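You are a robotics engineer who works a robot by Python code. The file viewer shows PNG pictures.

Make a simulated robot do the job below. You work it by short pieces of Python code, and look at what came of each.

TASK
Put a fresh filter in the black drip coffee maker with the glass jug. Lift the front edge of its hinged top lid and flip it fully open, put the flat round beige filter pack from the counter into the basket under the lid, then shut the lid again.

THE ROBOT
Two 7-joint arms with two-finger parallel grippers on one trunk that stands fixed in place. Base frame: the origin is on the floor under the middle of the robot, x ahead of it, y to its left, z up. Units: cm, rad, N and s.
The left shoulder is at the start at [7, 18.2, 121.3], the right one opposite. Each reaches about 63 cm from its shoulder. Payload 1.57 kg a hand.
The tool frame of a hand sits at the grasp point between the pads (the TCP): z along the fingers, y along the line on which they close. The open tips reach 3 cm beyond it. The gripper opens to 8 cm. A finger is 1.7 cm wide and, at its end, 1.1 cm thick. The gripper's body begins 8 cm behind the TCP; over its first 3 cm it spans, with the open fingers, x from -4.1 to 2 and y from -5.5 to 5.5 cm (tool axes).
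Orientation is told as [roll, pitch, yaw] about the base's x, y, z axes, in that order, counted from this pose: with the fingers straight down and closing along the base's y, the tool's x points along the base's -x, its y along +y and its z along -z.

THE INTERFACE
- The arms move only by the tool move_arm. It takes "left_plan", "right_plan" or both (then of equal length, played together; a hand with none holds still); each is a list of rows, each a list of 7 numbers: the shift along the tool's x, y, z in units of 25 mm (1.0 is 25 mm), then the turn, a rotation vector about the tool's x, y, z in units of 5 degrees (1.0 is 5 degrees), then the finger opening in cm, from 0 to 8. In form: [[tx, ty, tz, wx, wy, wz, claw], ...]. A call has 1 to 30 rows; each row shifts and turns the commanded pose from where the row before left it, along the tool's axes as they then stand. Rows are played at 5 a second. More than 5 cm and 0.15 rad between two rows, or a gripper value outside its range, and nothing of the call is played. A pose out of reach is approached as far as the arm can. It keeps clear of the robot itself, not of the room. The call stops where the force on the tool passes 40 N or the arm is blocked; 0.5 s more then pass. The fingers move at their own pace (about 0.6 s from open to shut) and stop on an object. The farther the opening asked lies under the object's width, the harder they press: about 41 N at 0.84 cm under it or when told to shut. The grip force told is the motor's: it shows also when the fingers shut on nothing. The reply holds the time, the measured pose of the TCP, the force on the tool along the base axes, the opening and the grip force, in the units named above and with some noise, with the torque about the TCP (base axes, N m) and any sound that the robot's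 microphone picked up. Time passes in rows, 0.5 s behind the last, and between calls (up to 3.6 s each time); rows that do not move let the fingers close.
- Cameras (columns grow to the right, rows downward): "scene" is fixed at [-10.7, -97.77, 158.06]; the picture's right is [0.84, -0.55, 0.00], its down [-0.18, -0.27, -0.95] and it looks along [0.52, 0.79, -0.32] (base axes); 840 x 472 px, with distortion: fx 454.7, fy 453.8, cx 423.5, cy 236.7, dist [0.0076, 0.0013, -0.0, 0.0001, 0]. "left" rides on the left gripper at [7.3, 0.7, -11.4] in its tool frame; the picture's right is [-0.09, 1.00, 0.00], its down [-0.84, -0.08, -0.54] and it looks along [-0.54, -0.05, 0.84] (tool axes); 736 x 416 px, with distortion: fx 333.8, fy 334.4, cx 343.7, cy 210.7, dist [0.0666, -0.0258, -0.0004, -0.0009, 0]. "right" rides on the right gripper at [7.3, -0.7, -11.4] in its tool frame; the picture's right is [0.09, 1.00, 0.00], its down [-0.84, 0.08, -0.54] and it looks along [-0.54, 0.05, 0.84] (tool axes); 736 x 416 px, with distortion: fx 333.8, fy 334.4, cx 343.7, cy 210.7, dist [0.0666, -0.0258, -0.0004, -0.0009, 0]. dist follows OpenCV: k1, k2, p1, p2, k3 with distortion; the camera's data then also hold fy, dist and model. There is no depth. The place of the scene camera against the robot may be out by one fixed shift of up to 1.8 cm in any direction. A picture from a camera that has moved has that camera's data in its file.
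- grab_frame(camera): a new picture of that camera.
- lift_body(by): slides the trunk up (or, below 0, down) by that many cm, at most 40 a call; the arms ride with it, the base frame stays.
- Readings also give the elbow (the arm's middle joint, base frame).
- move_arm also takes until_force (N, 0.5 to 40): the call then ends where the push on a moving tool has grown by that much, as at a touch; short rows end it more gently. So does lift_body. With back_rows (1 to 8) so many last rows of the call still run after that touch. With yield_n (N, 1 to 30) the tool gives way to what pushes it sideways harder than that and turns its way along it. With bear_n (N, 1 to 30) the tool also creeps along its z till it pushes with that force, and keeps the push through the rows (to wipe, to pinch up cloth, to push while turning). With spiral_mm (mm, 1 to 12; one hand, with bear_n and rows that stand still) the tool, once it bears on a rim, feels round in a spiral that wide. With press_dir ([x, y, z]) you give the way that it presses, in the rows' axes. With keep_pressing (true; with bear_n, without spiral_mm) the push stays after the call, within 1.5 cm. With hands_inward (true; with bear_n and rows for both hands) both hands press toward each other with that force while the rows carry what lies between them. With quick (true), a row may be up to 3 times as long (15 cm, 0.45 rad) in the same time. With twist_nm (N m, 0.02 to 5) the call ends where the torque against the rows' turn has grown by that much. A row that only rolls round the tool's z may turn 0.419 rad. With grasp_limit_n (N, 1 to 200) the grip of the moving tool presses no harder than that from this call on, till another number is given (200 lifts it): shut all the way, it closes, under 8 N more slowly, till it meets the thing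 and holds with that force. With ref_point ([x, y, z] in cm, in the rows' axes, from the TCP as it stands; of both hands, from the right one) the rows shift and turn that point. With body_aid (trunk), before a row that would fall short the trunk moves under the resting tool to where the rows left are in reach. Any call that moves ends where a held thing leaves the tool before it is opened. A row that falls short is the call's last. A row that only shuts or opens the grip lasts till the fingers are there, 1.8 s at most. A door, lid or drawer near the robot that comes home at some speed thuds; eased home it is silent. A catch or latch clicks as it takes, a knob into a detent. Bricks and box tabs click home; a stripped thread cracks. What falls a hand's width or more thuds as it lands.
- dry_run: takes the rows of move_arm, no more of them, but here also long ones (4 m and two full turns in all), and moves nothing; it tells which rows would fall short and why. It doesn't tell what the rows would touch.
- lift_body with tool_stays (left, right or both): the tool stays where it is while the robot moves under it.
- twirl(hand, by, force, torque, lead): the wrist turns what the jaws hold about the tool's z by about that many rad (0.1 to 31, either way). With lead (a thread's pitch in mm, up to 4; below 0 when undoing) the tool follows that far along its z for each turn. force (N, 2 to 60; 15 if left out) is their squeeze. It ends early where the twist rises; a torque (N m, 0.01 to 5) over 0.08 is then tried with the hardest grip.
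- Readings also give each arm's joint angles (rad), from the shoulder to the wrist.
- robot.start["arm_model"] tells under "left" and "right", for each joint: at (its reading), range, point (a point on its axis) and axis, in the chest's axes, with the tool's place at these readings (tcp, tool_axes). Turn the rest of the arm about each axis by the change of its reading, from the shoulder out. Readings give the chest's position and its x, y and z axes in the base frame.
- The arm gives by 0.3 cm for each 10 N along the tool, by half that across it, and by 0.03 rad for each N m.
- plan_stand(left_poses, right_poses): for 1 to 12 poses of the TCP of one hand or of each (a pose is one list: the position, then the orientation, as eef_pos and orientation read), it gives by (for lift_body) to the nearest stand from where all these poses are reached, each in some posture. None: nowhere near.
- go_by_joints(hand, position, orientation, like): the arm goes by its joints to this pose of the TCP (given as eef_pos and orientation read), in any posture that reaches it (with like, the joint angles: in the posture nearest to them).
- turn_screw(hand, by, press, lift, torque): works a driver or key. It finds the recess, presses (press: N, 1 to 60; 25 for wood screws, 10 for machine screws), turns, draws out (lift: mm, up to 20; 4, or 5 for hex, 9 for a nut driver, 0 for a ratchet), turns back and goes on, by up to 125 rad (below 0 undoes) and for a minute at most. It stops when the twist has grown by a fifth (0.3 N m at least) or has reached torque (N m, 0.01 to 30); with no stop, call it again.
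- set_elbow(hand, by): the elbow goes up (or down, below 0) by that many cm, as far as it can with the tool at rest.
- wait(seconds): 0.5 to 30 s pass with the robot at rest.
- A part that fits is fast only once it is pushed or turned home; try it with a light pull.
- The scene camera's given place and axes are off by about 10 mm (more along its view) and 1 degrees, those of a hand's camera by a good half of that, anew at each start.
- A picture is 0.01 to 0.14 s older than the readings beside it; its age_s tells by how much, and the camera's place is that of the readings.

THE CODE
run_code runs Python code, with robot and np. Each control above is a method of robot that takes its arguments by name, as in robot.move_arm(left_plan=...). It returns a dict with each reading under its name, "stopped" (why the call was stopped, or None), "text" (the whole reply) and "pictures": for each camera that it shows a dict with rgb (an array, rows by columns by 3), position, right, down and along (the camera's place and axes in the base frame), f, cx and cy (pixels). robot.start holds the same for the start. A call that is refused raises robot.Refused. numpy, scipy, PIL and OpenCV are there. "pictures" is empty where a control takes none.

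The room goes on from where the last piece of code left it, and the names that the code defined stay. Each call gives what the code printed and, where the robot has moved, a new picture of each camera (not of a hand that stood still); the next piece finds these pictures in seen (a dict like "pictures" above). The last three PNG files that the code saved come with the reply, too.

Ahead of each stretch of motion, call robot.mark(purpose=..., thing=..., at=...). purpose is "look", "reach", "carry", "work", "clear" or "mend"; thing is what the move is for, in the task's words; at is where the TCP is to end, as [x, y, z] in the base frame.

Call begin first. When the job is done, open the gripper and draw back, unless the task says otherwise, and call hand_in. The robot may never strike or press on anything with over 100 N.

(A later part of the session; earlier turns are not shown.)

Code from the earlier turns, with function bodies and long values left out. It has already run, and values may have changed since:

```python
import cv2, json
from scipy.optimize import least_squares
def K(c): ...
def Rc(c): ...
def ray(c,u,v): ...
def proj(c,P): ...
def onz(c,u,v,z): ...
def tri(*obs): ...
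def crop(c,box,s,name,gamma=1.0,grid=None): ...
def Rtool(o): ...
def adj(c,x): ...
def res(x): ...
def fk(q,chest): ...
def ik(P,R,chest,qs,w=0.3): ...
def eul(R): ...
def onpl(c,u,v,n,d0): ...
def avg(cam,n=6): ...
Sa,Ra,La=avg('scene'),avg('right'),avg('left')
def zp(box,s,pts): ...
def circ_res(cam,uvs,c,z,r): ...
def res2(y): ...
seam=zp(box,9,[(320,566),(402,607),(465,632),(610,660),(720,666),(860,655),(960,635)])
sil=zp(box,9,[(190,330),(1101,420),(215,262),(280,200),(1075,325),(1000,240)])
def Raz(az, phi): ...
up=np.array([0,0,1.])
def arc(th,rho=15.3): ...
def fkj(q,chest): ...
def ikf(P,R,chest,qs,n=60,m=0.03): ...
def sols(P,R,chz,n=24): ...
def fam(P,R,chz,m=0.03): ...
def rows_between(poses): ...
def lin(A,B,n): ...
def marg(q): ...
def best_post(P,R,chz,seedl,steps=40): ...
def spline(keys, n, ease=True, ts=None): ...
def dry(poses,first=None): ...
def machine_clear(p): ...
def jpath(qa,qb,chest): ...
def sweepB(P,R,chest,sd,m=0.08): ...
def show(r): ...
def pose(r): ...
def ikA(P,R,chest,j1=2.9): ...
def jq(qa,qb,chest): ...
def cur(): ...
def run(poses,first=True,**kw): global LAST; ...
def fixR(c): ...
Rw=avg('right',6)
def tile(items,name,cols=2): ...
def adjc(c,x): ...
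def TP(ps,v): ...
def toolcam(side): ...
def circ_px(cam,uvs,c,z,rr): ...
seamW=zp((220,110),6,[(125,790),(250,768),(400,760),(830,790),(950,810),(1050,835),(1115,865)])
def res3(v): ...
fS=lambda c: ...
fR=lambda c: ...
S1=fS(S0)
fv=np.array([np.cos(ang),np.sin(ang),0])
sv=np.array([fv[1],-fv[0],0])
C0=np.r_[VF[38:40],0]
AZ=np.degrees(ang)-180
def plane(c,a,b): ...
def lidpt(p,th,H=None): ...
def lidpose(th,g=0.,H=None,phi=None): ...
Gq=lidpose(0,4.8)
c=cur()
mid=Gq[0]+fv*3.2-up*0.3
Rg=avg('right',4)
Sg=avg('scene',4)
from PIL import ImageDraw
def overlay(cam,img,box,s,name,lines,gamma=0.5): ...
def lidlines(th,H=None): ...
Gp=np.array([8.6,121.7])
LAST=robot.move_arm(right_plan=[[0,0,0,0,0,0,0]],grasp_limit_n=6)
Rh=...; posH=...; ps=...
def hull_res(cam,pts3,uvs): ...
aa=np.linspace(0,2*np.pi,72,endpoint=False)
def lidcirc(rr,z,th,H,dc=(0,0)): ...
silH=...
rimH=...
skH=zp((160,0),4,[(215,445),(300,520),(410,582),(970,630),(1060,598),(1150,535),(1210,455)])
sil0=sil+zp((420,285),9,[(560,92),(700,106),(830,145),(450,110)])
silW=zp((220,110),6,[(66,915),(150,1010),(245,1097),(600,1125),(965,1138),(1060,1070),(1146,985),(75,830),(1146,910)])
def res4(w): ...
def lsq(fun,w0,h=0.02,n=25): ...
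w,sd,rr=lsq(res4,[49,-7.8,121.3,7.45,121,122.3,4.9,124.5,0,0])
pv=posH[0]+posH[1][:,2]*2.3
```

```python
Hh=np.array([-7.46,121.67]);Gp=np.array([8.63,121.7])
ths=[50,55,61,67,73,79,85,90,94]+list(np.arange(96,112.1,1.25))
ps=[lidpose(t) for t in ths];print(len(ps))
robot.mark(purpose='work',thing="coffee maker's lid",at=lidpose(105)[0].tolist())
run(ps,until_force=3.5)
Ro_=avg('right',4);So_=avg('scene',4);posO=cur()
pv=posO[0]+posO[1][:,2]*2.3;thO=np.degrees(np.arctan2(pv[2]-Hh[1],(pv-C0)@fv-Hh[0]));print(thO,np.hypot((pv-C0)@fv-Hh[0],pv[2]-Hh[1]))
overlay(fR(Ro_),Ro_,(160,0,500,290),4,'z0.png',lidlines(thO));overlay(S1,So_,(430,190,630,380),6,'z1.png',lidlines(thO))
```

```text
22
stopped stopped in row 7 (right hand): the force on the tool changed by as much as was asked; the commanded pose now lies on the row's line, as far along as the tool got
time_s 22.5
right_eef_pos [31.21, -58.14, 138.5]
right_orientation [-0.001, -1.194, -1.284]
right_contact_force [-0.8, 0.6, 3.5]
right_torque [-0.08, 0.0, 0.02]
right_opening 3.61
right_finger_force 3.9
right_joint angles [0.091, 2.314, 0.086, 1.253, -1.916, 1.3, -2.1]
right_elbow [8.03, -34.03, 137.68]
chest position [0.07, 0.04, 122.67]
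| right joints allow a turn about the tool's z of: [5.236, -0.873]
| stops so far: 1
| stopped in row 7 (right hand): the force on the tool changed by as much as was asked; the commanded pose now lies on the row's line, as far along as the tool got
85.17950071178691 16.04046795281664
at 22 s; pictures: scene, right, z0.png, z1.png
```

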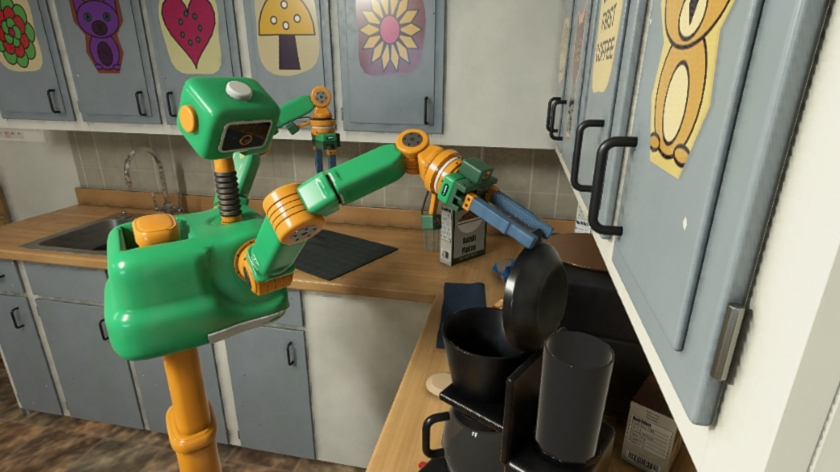

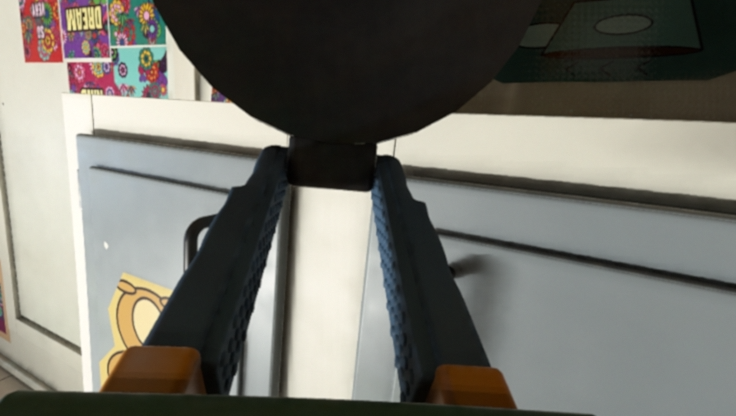

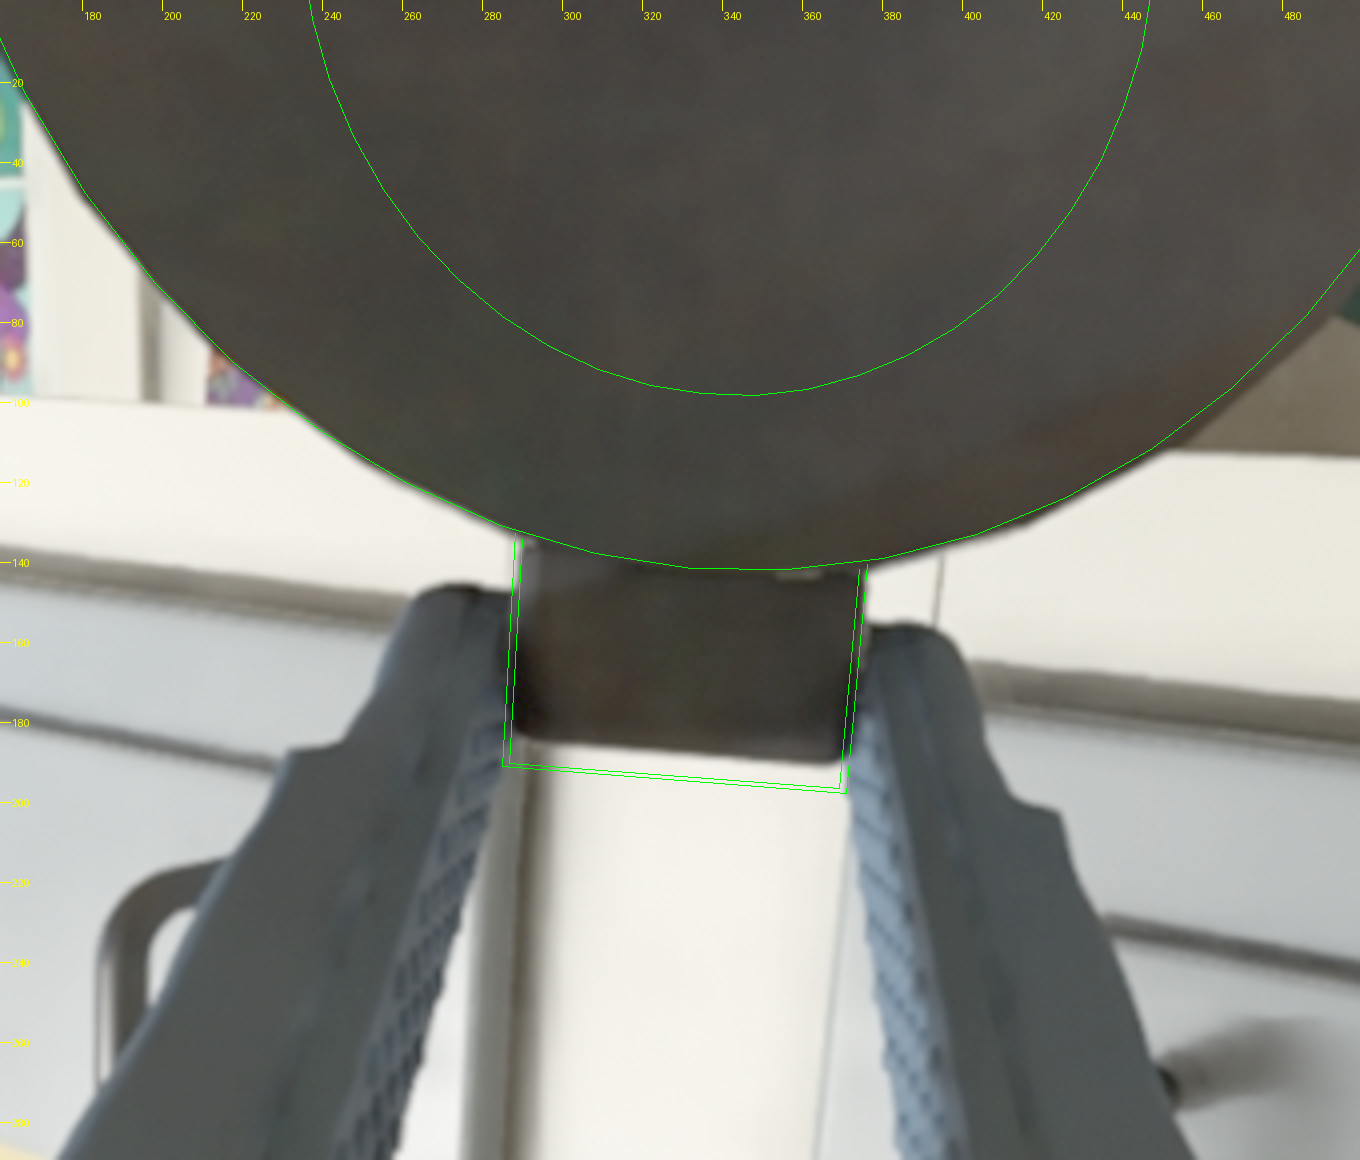

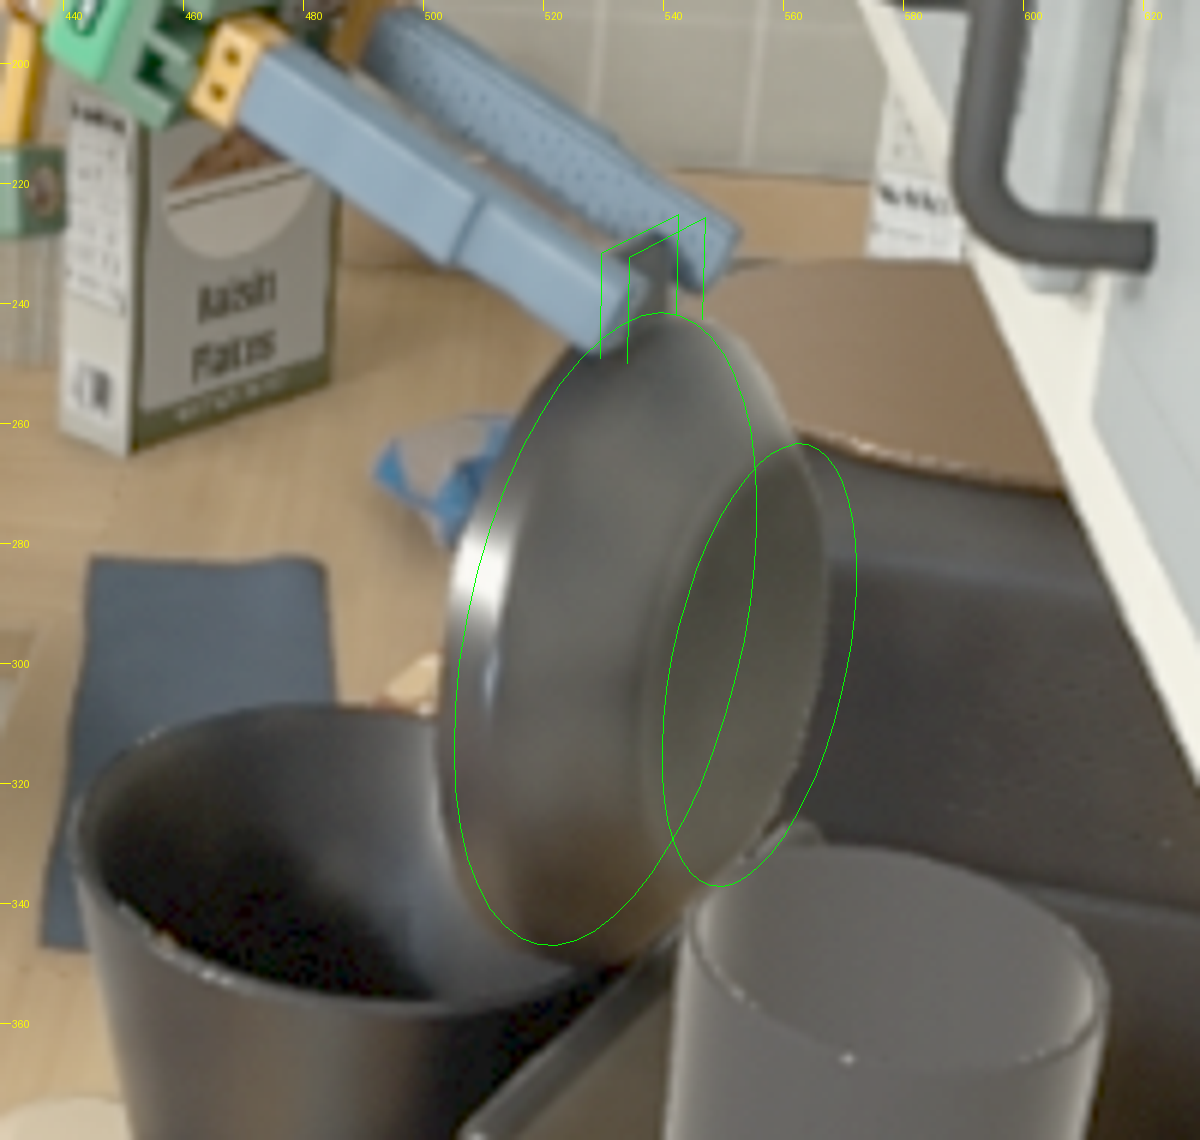

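```python
Gp=np.array([8.7,121.7])
ths=[85,87,89,91,93,95]+list(np.arange(96.5,112.1,1.4))
ps=[lidpose(t) for t in ths];print(len(ps))
run(ps,until_force=4)
Ro_=avg('right',4);So_=avg('scene',4);posO=cur()
pv=posO[0]+posO[1][:,2]*2.3;thO=np.degrees(np.arctan2(pv[2]-Hh[1],(pv-C0)@fv-Hh[0]));print(thO,np.hypot((pv-C0)@fv-Hh[0],pv[2]-Hh[1]),np.array(LAST['right_contact_force'])@np.c_[fv,sv,up])
overlay(fR(Ro_),Ro_,(160,0,500,290),4,'z0.png',lidlines(thO));overlay(S1,So_,(430,190,630,380),6,'z1.png',lidlines(thO))
```

```text
18
stopped stopped in row 3 (right hand): the force on the tool changed by as much as was asked; the commanded pose now lies on the row's line, as far along as the tool got
time_s 23.7
right_eef_pos [31.51, -59.21, 138.61]
right_orientation [-0.003, -1.191, -1.277]
right_contact_force [-2.6, -0.4, -1.1]
right_torque [0.08, -0.02, 0.01]
right_opening 3.61
right_finger_force 4.0
right_joint angles [0.044, 2.311, 0.099, 1.173, -1.897, 1.26, -2.149]
right_elbow [8.8, -34.42, 137.68]
chest position [-0.0, -0.19, 122.71]
| right joints allow a turn about the tool's z of: [5.411, -0.873]
| stops so far: 1
| stopped in row 3 (right hand): the force on the tool changed by as much as was asked; the commanded pose now lies on the row's line, as far along as the tool got
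89.14746997876937 16.089102822936766 [ 0.36 -2.61 -1.1 ]
at 24 s; pictures: scene, right, z0.png, z1.png
```

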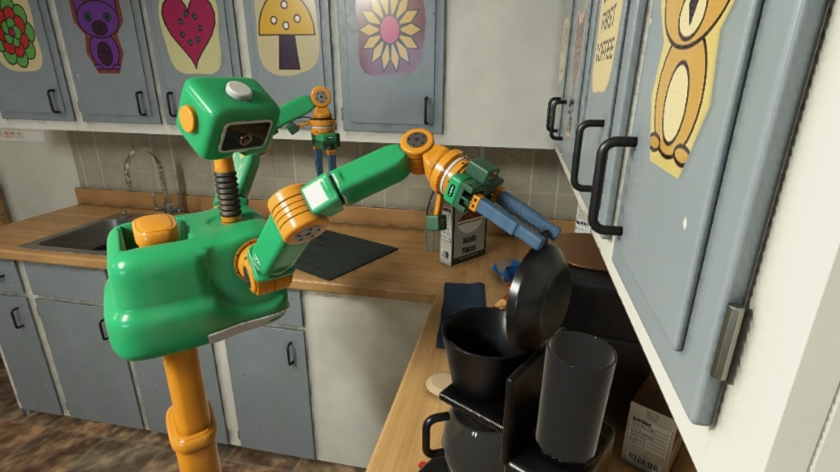

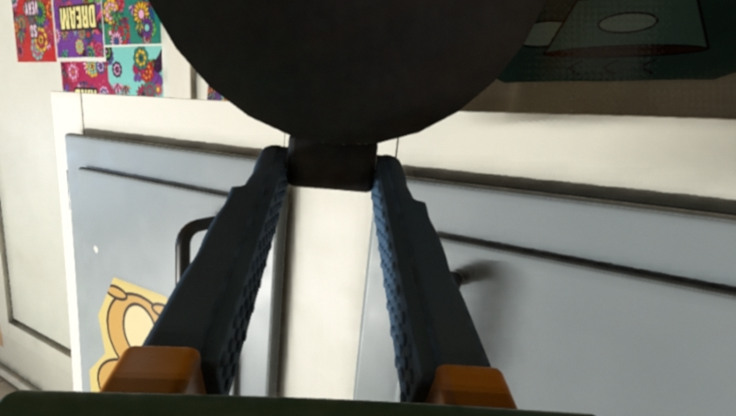

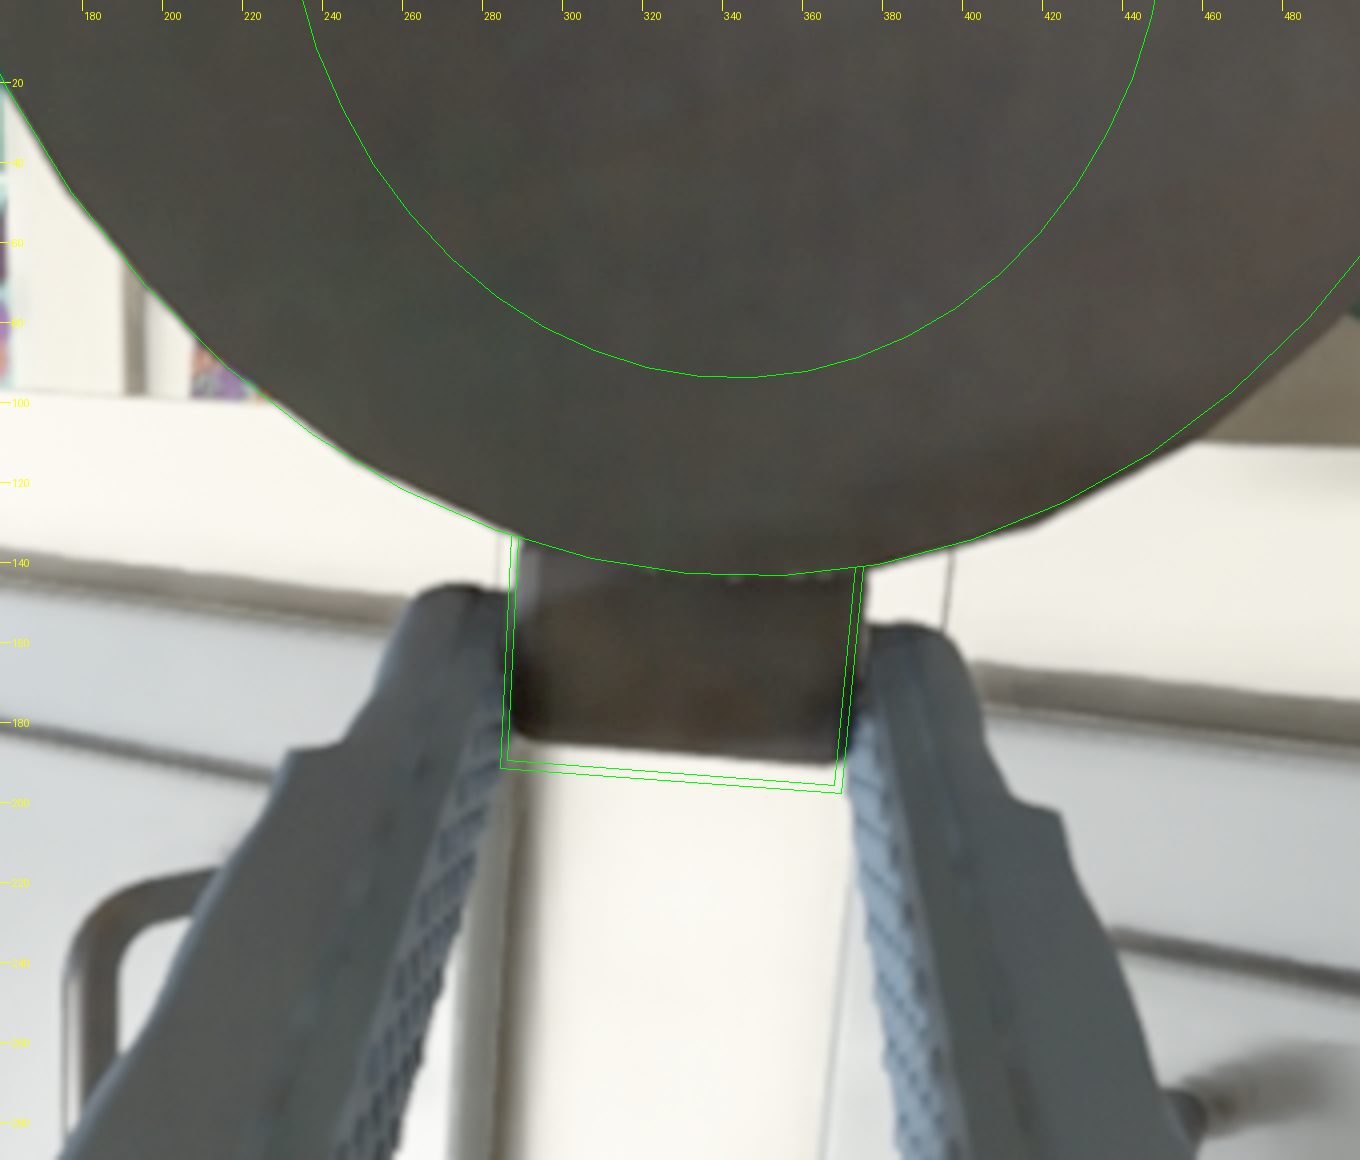

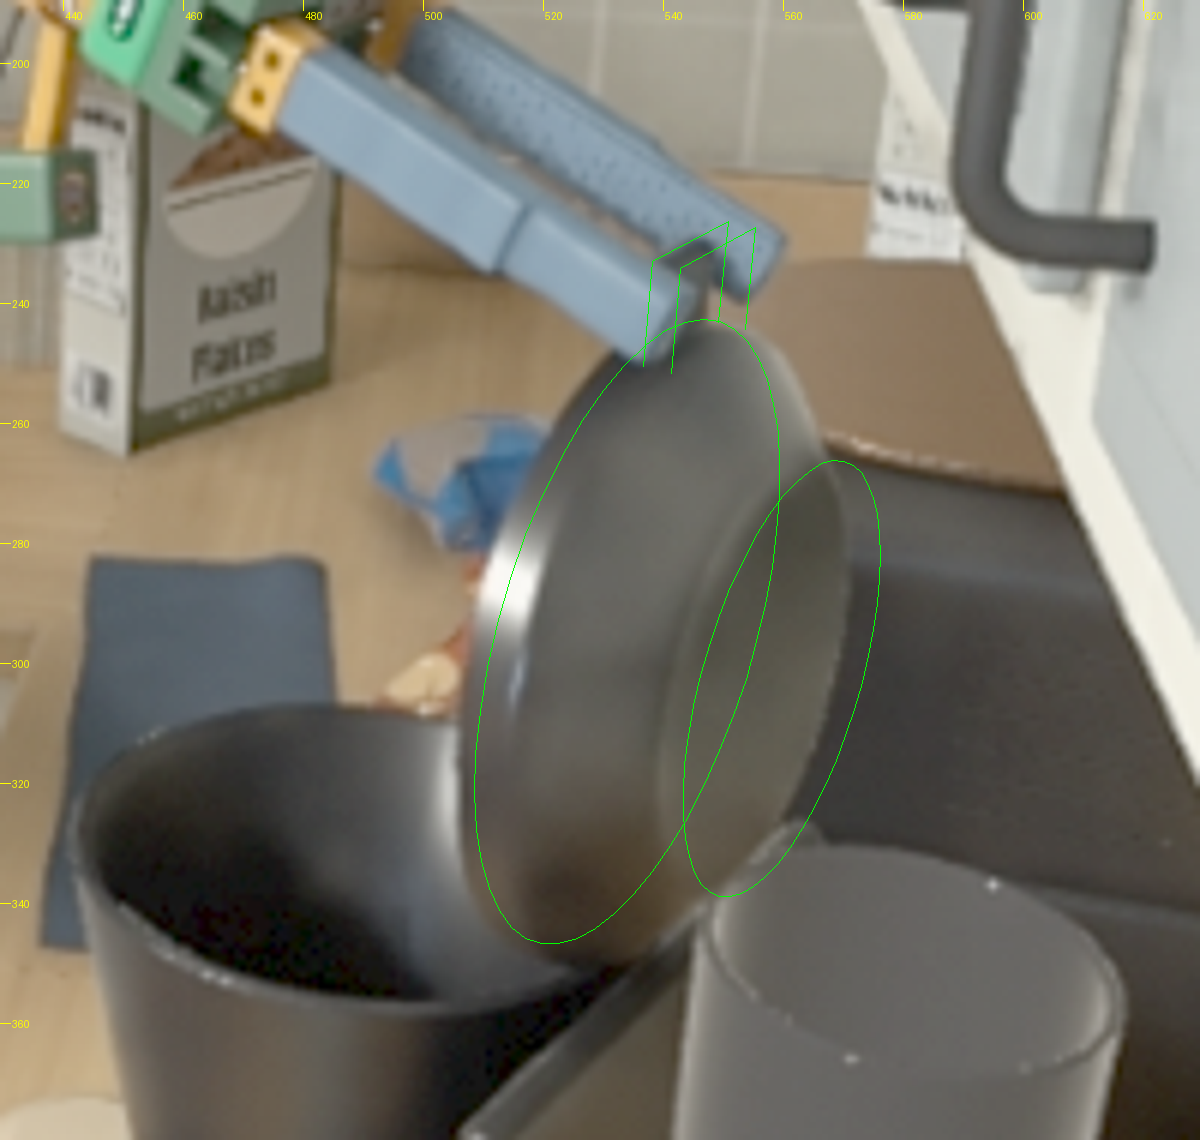

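```python
S85=seen['scene']
tile([(Sa,(490,300,630,472),5,0.5,20),(So_,(490,300,630,472),5,0.5,20)],'z0.png')
d=np.abs(So_['rgb'].astype(int)-Sa['rgb'].astype(int)).sum(2);crop(np.clip(d*4,0,255).astype(np.uint8),(400,220,660,472),4,'z1.png')
print(onpl(S1,577,349,sv,C0@sv)@np.c_[fv,sv,up]-C0@np.c_[fv,sv,up],onpl(S1,566,448,sv,C0@sv)@np.c_[fv,sv,up]-C0@np.c_[fv,sv,up])
crop(So_,(490,220,630,380),8,'z2.png',0.45,10)
```

```text
[-13.1    0.   123.37] [-13.51  -0.   107.07]
at 24 s; pictures: z0.png, z1.png, z2.png
```

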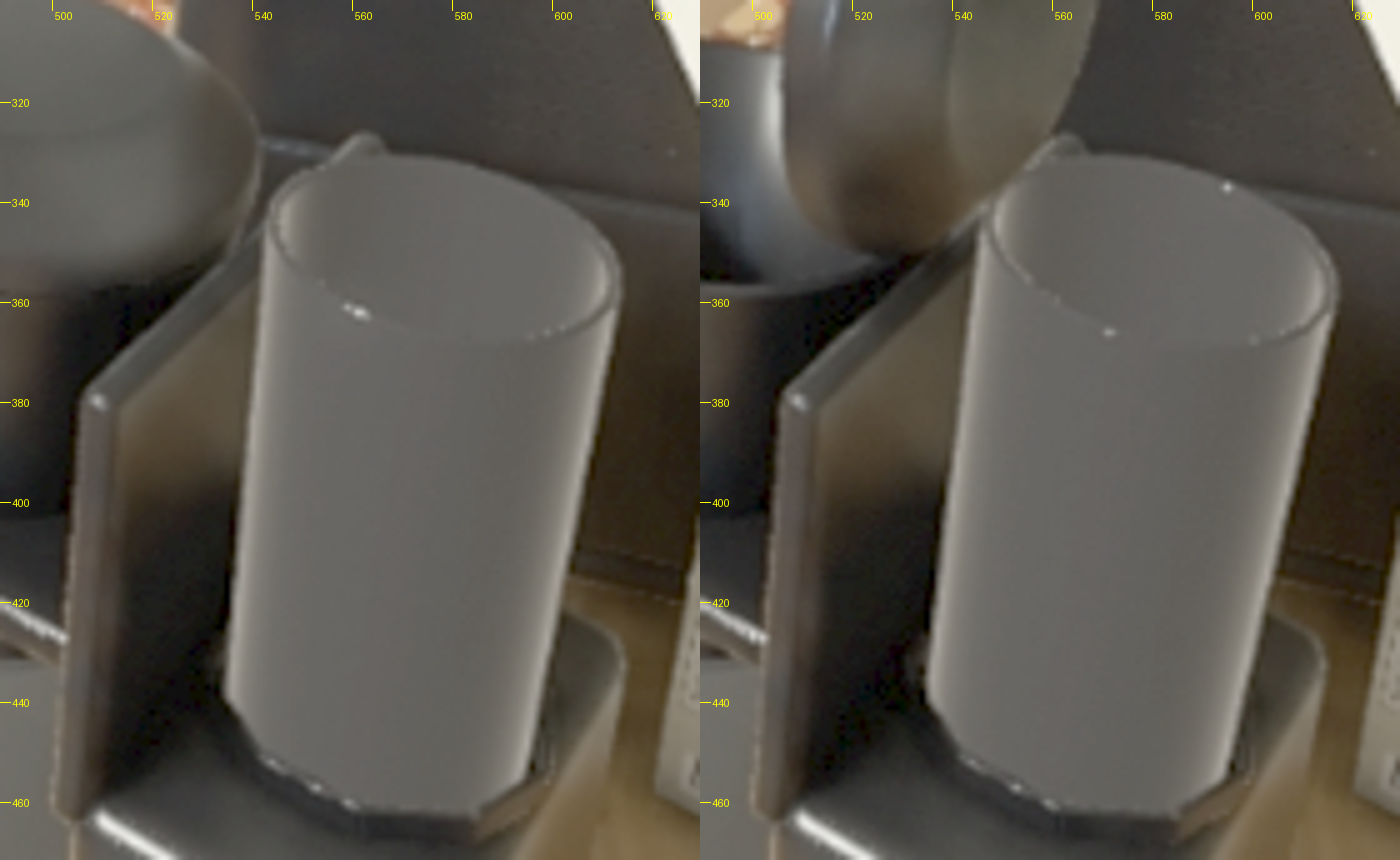

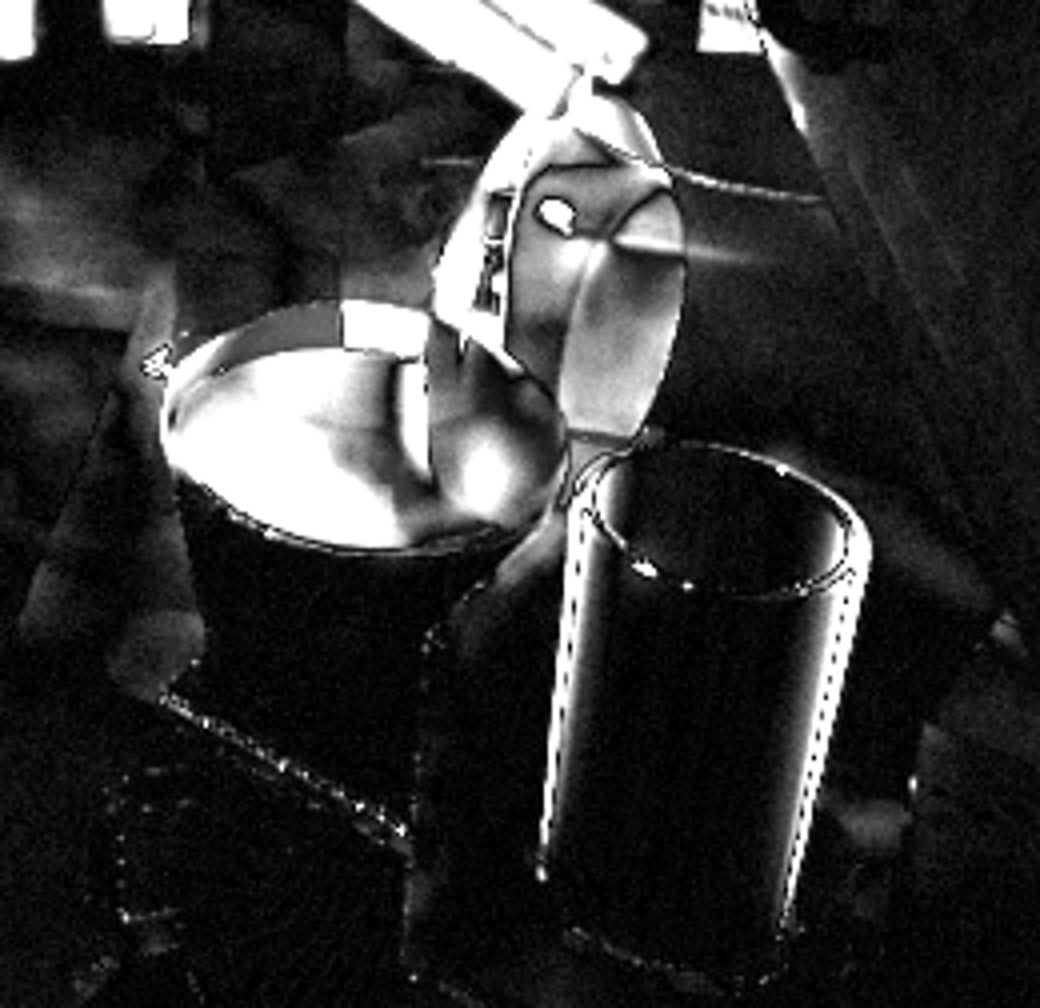

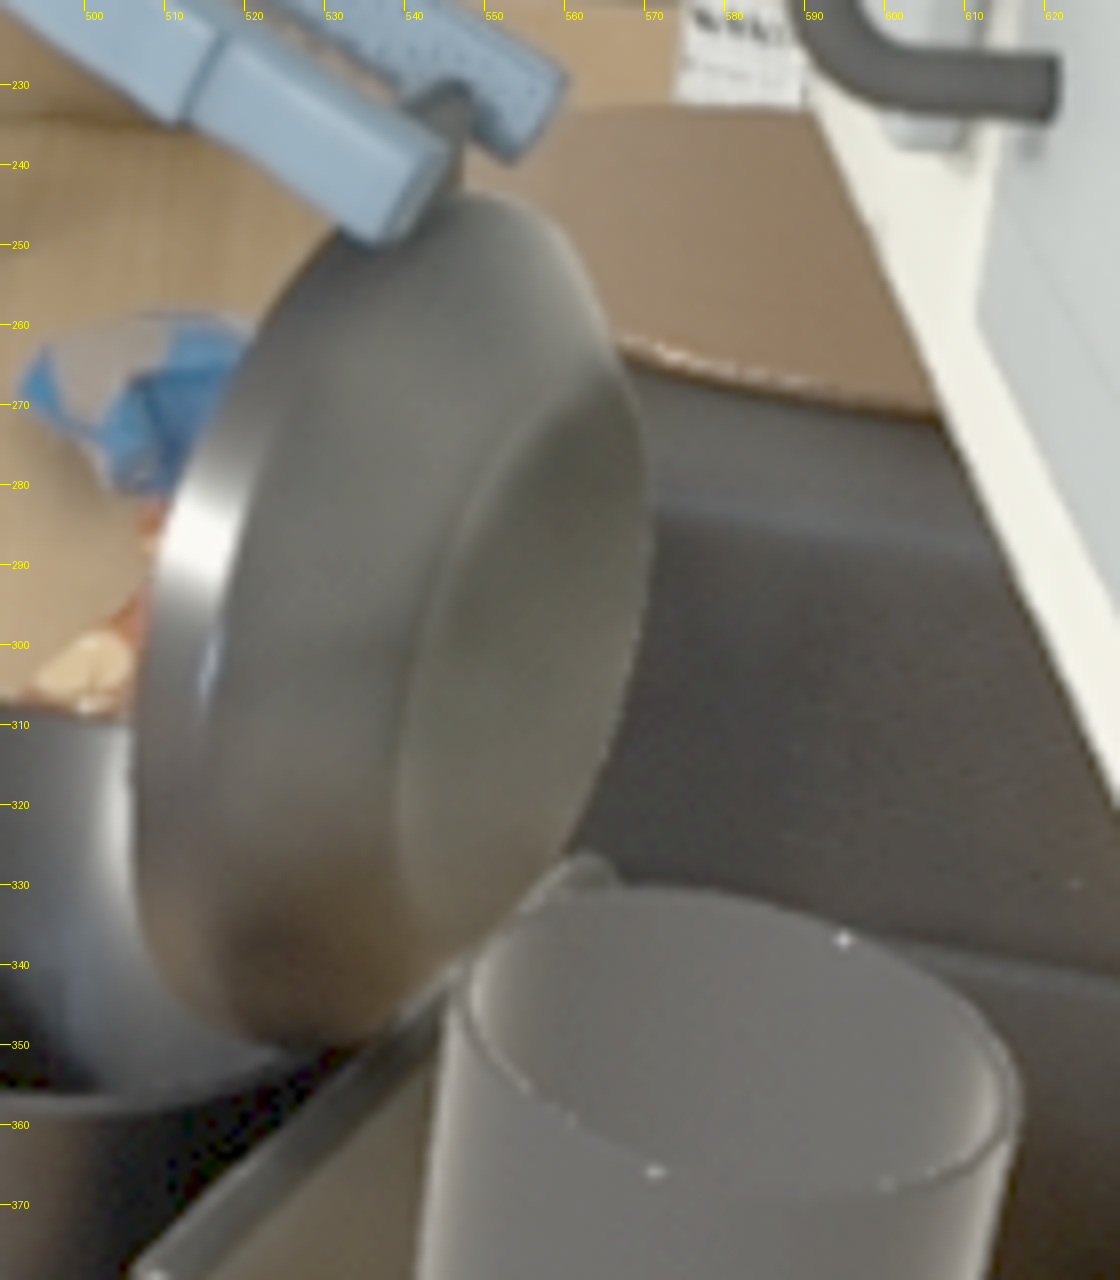

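```python
Gp=np.array([8.67,121.7])
ths=[89]+list(np.linspace(90.5,102,8))
ps=[lidpose(t) for t in ths]
run(ps,until_force=5,grasp_limit_n=3)
Ro2=avg('right',4);So2=avg('scene',4);posO=cur()
pv=posO[0]+posO[1][:,2]*2.3;thO=np.degrees(np.arctan2(pv[2]-Hh[1],(pv-C0)@fv-Hh[0]));print(thO,np.hypot((pv-C0)@fv-Hh[0],pv[2]-Hh[1]),np.array(LAST['right_contact_force'])@np.c_[fv,sv,up])
overlay(fR(Ro2),Ro2,(160,0,500,290),4,'z0.png',lidlines(thO));overlay(S1,So2,(470,200,660,472),5,'z1.png',lidlines(thO))
```

```text
stopped stopped in row 6 (right hand): the force on the tool changed by as much as was asked; the commanded pose now lies on the row's line, as far along as the tool got
time_s 25.4
right_eef_pos [31.73, -60.1, 138.82]
right_orientation [0.003, -1.229, -1.285]
right_contact_force [-4.7, 2.9, 1.1]
right_torque [0.01, 0.04, -0.08]
right_opening 3.58
right_finger_force 3.5
right_joint angles [0.005, 2.299, 0.091, 1.131, -1.927, 1.199, -2.138]
right_elbow [8.84, -34.29, 137.44]
chest position [-0.18, 0.11, 122.73]
| right joints allow a turn about the tool's z of: [5.411, -0.873]
| stops so far: 1
| stopped in row 6 (right hand): the force on the tool changed by as much as was asked; the commanded pose now lies on the row's line, as far along as the tool got
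92.4720536949837 16.39434629134202 [ 4.13 -3.67  1.1 ]
at 25 s; pictures: scene, right, z0.png, z1.png
```

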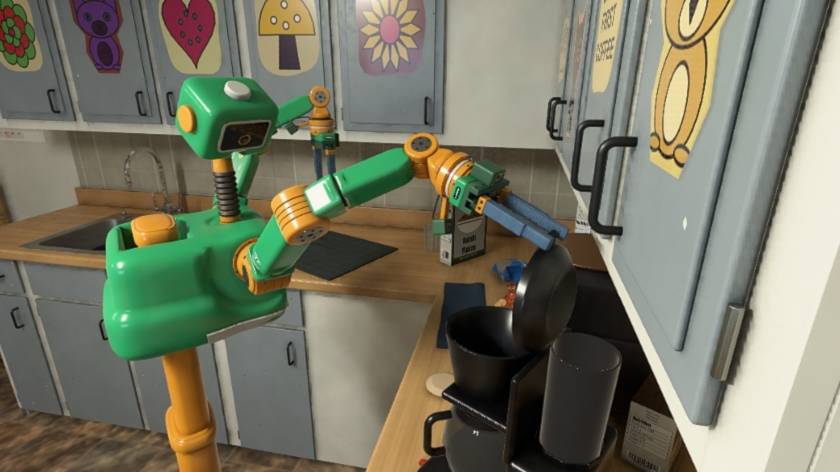

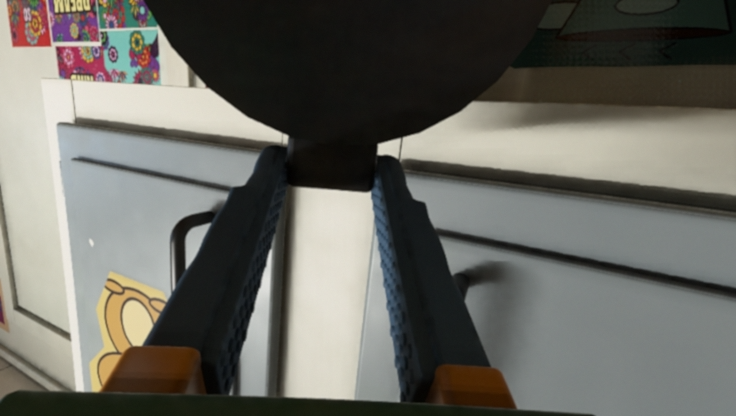

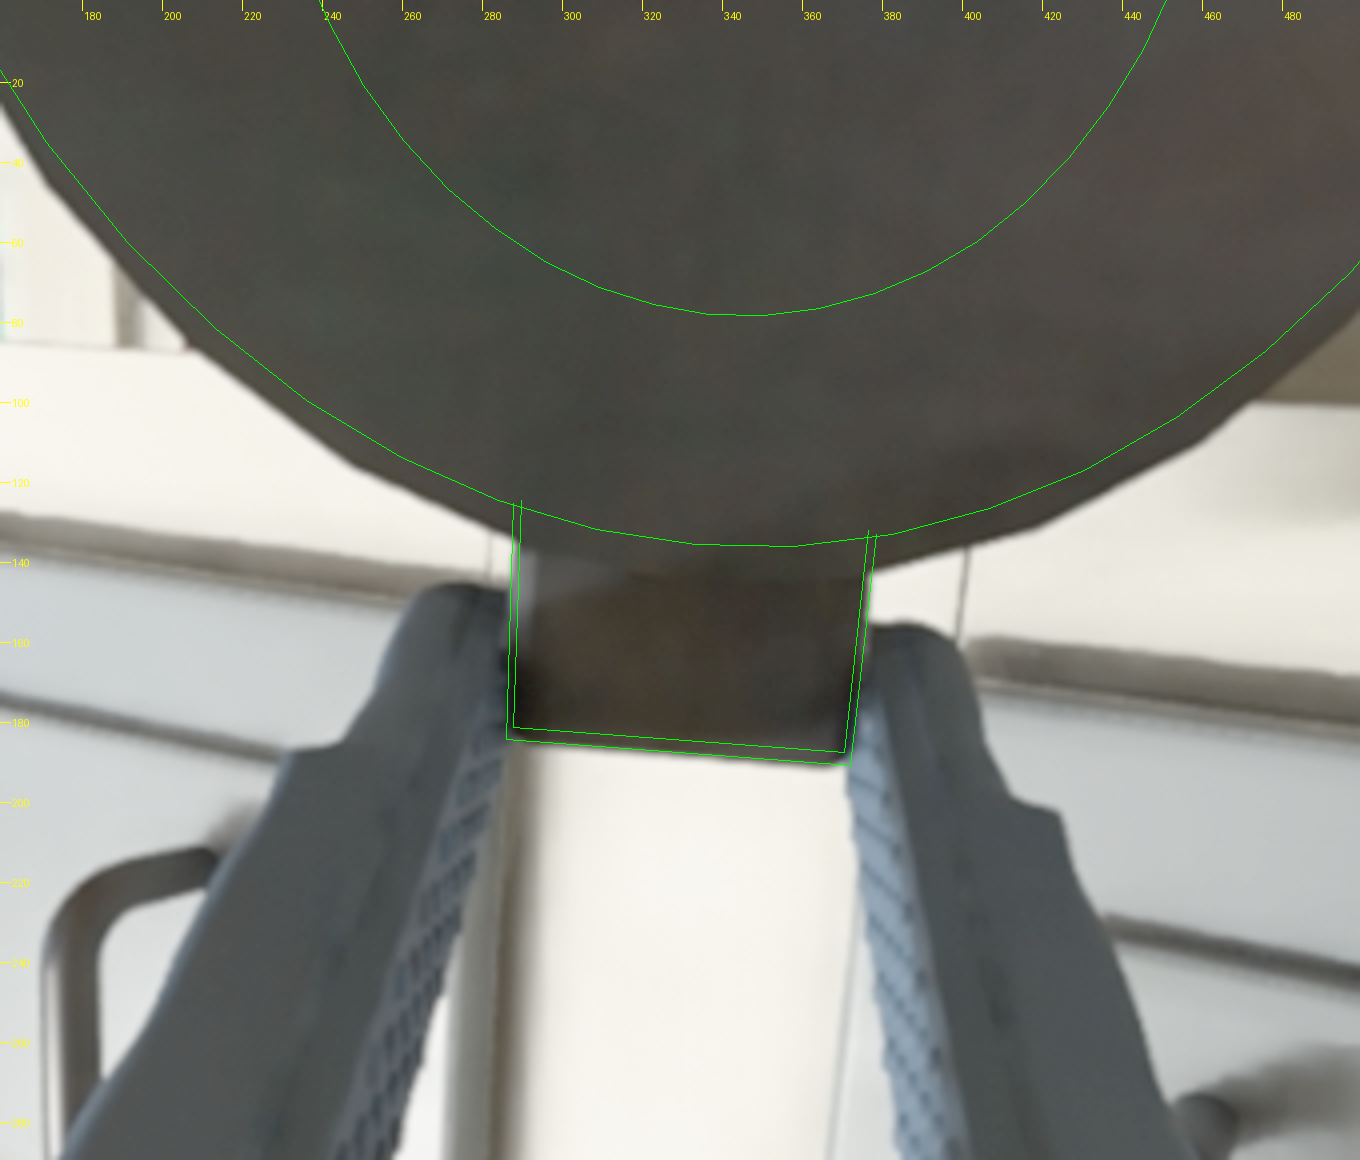

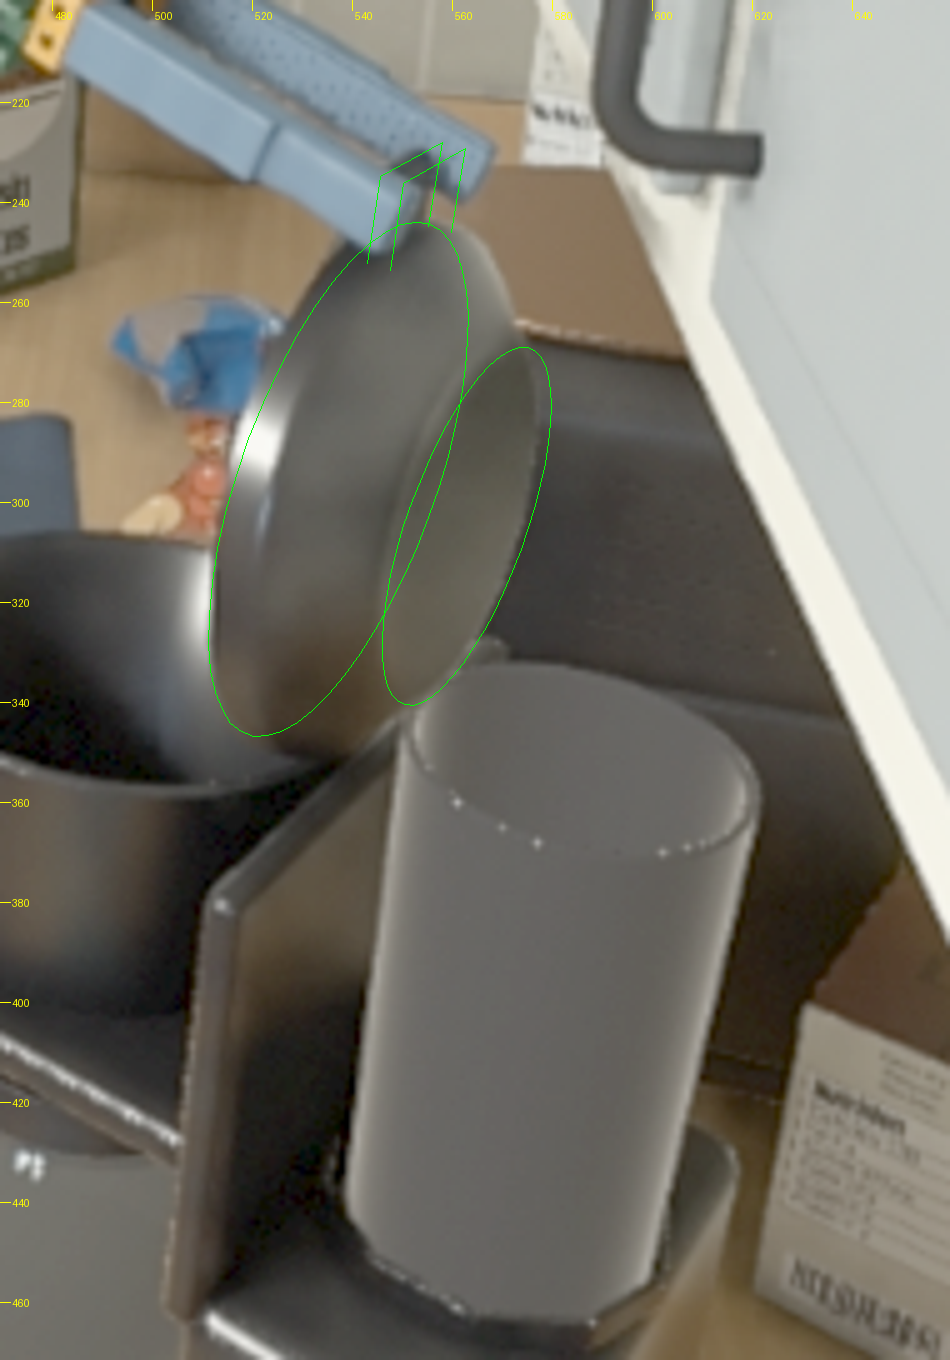

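```python
robot.mark(purpose='mend',thing="coffee maker's lid",at=lidpose(88.8)[0].tolist())
ps=[lidpose(t) for t in (92.5,91.7,90.8,90,89.3,88.8)]
run(ps,first=False)
So3=avg('scene',4);Ro3=avg('right',2);posO=cur()
pv=posO[0]+posO[1][:,2]*2.3;thO=np.degrees(np.arctan2(pv[2]-Hh[1],(pv-C0)@fv-Hh[0]));print(thO,np.hypot((pv-C0)@fv-Hh[0],pv[2]-Hh[1]),np.array(LAST['right_contact_force'])@np.c_[fv,sv,up])
d=np.abs(So3['rgb'].astype(int)-Sa['rgb'].astype(int)).sum(2);crop(np.clip(d*4,0,255).astype(np.uint8),(400,220,660,472),4,'z0.png')
crop(So3,(490,220,630,380),8,'z1.png',0.45,10)
```

```text
stopped None
time_s 26.6
right_eef_pos [31.7, -59.46, 138.58]
right_orientation [0.014, -1.214, -1.295]
right_contact_force [-2.8, 2.9, -3.1]
right_torque [0.06, 0.04, -0.04]
right_opening 3.58
right_finger_force 4.0
right_joint angles [0.033, 2.307, 0.086, 1.175, -1.922, 1.232, -2.117]
right_elbow [8.84, -34.34, 137.58]
chest position [0.07, -0.01, 122.8]
| right joints allow a turn about the tool's z of: [5.411, -0.873]
| stops so far: 1
90.26243974959407 16.106917206671426 [ 3.58 -1.85 -3.1 ]
at 27 s; pictures: scene, right, z0.png, z1.png
```

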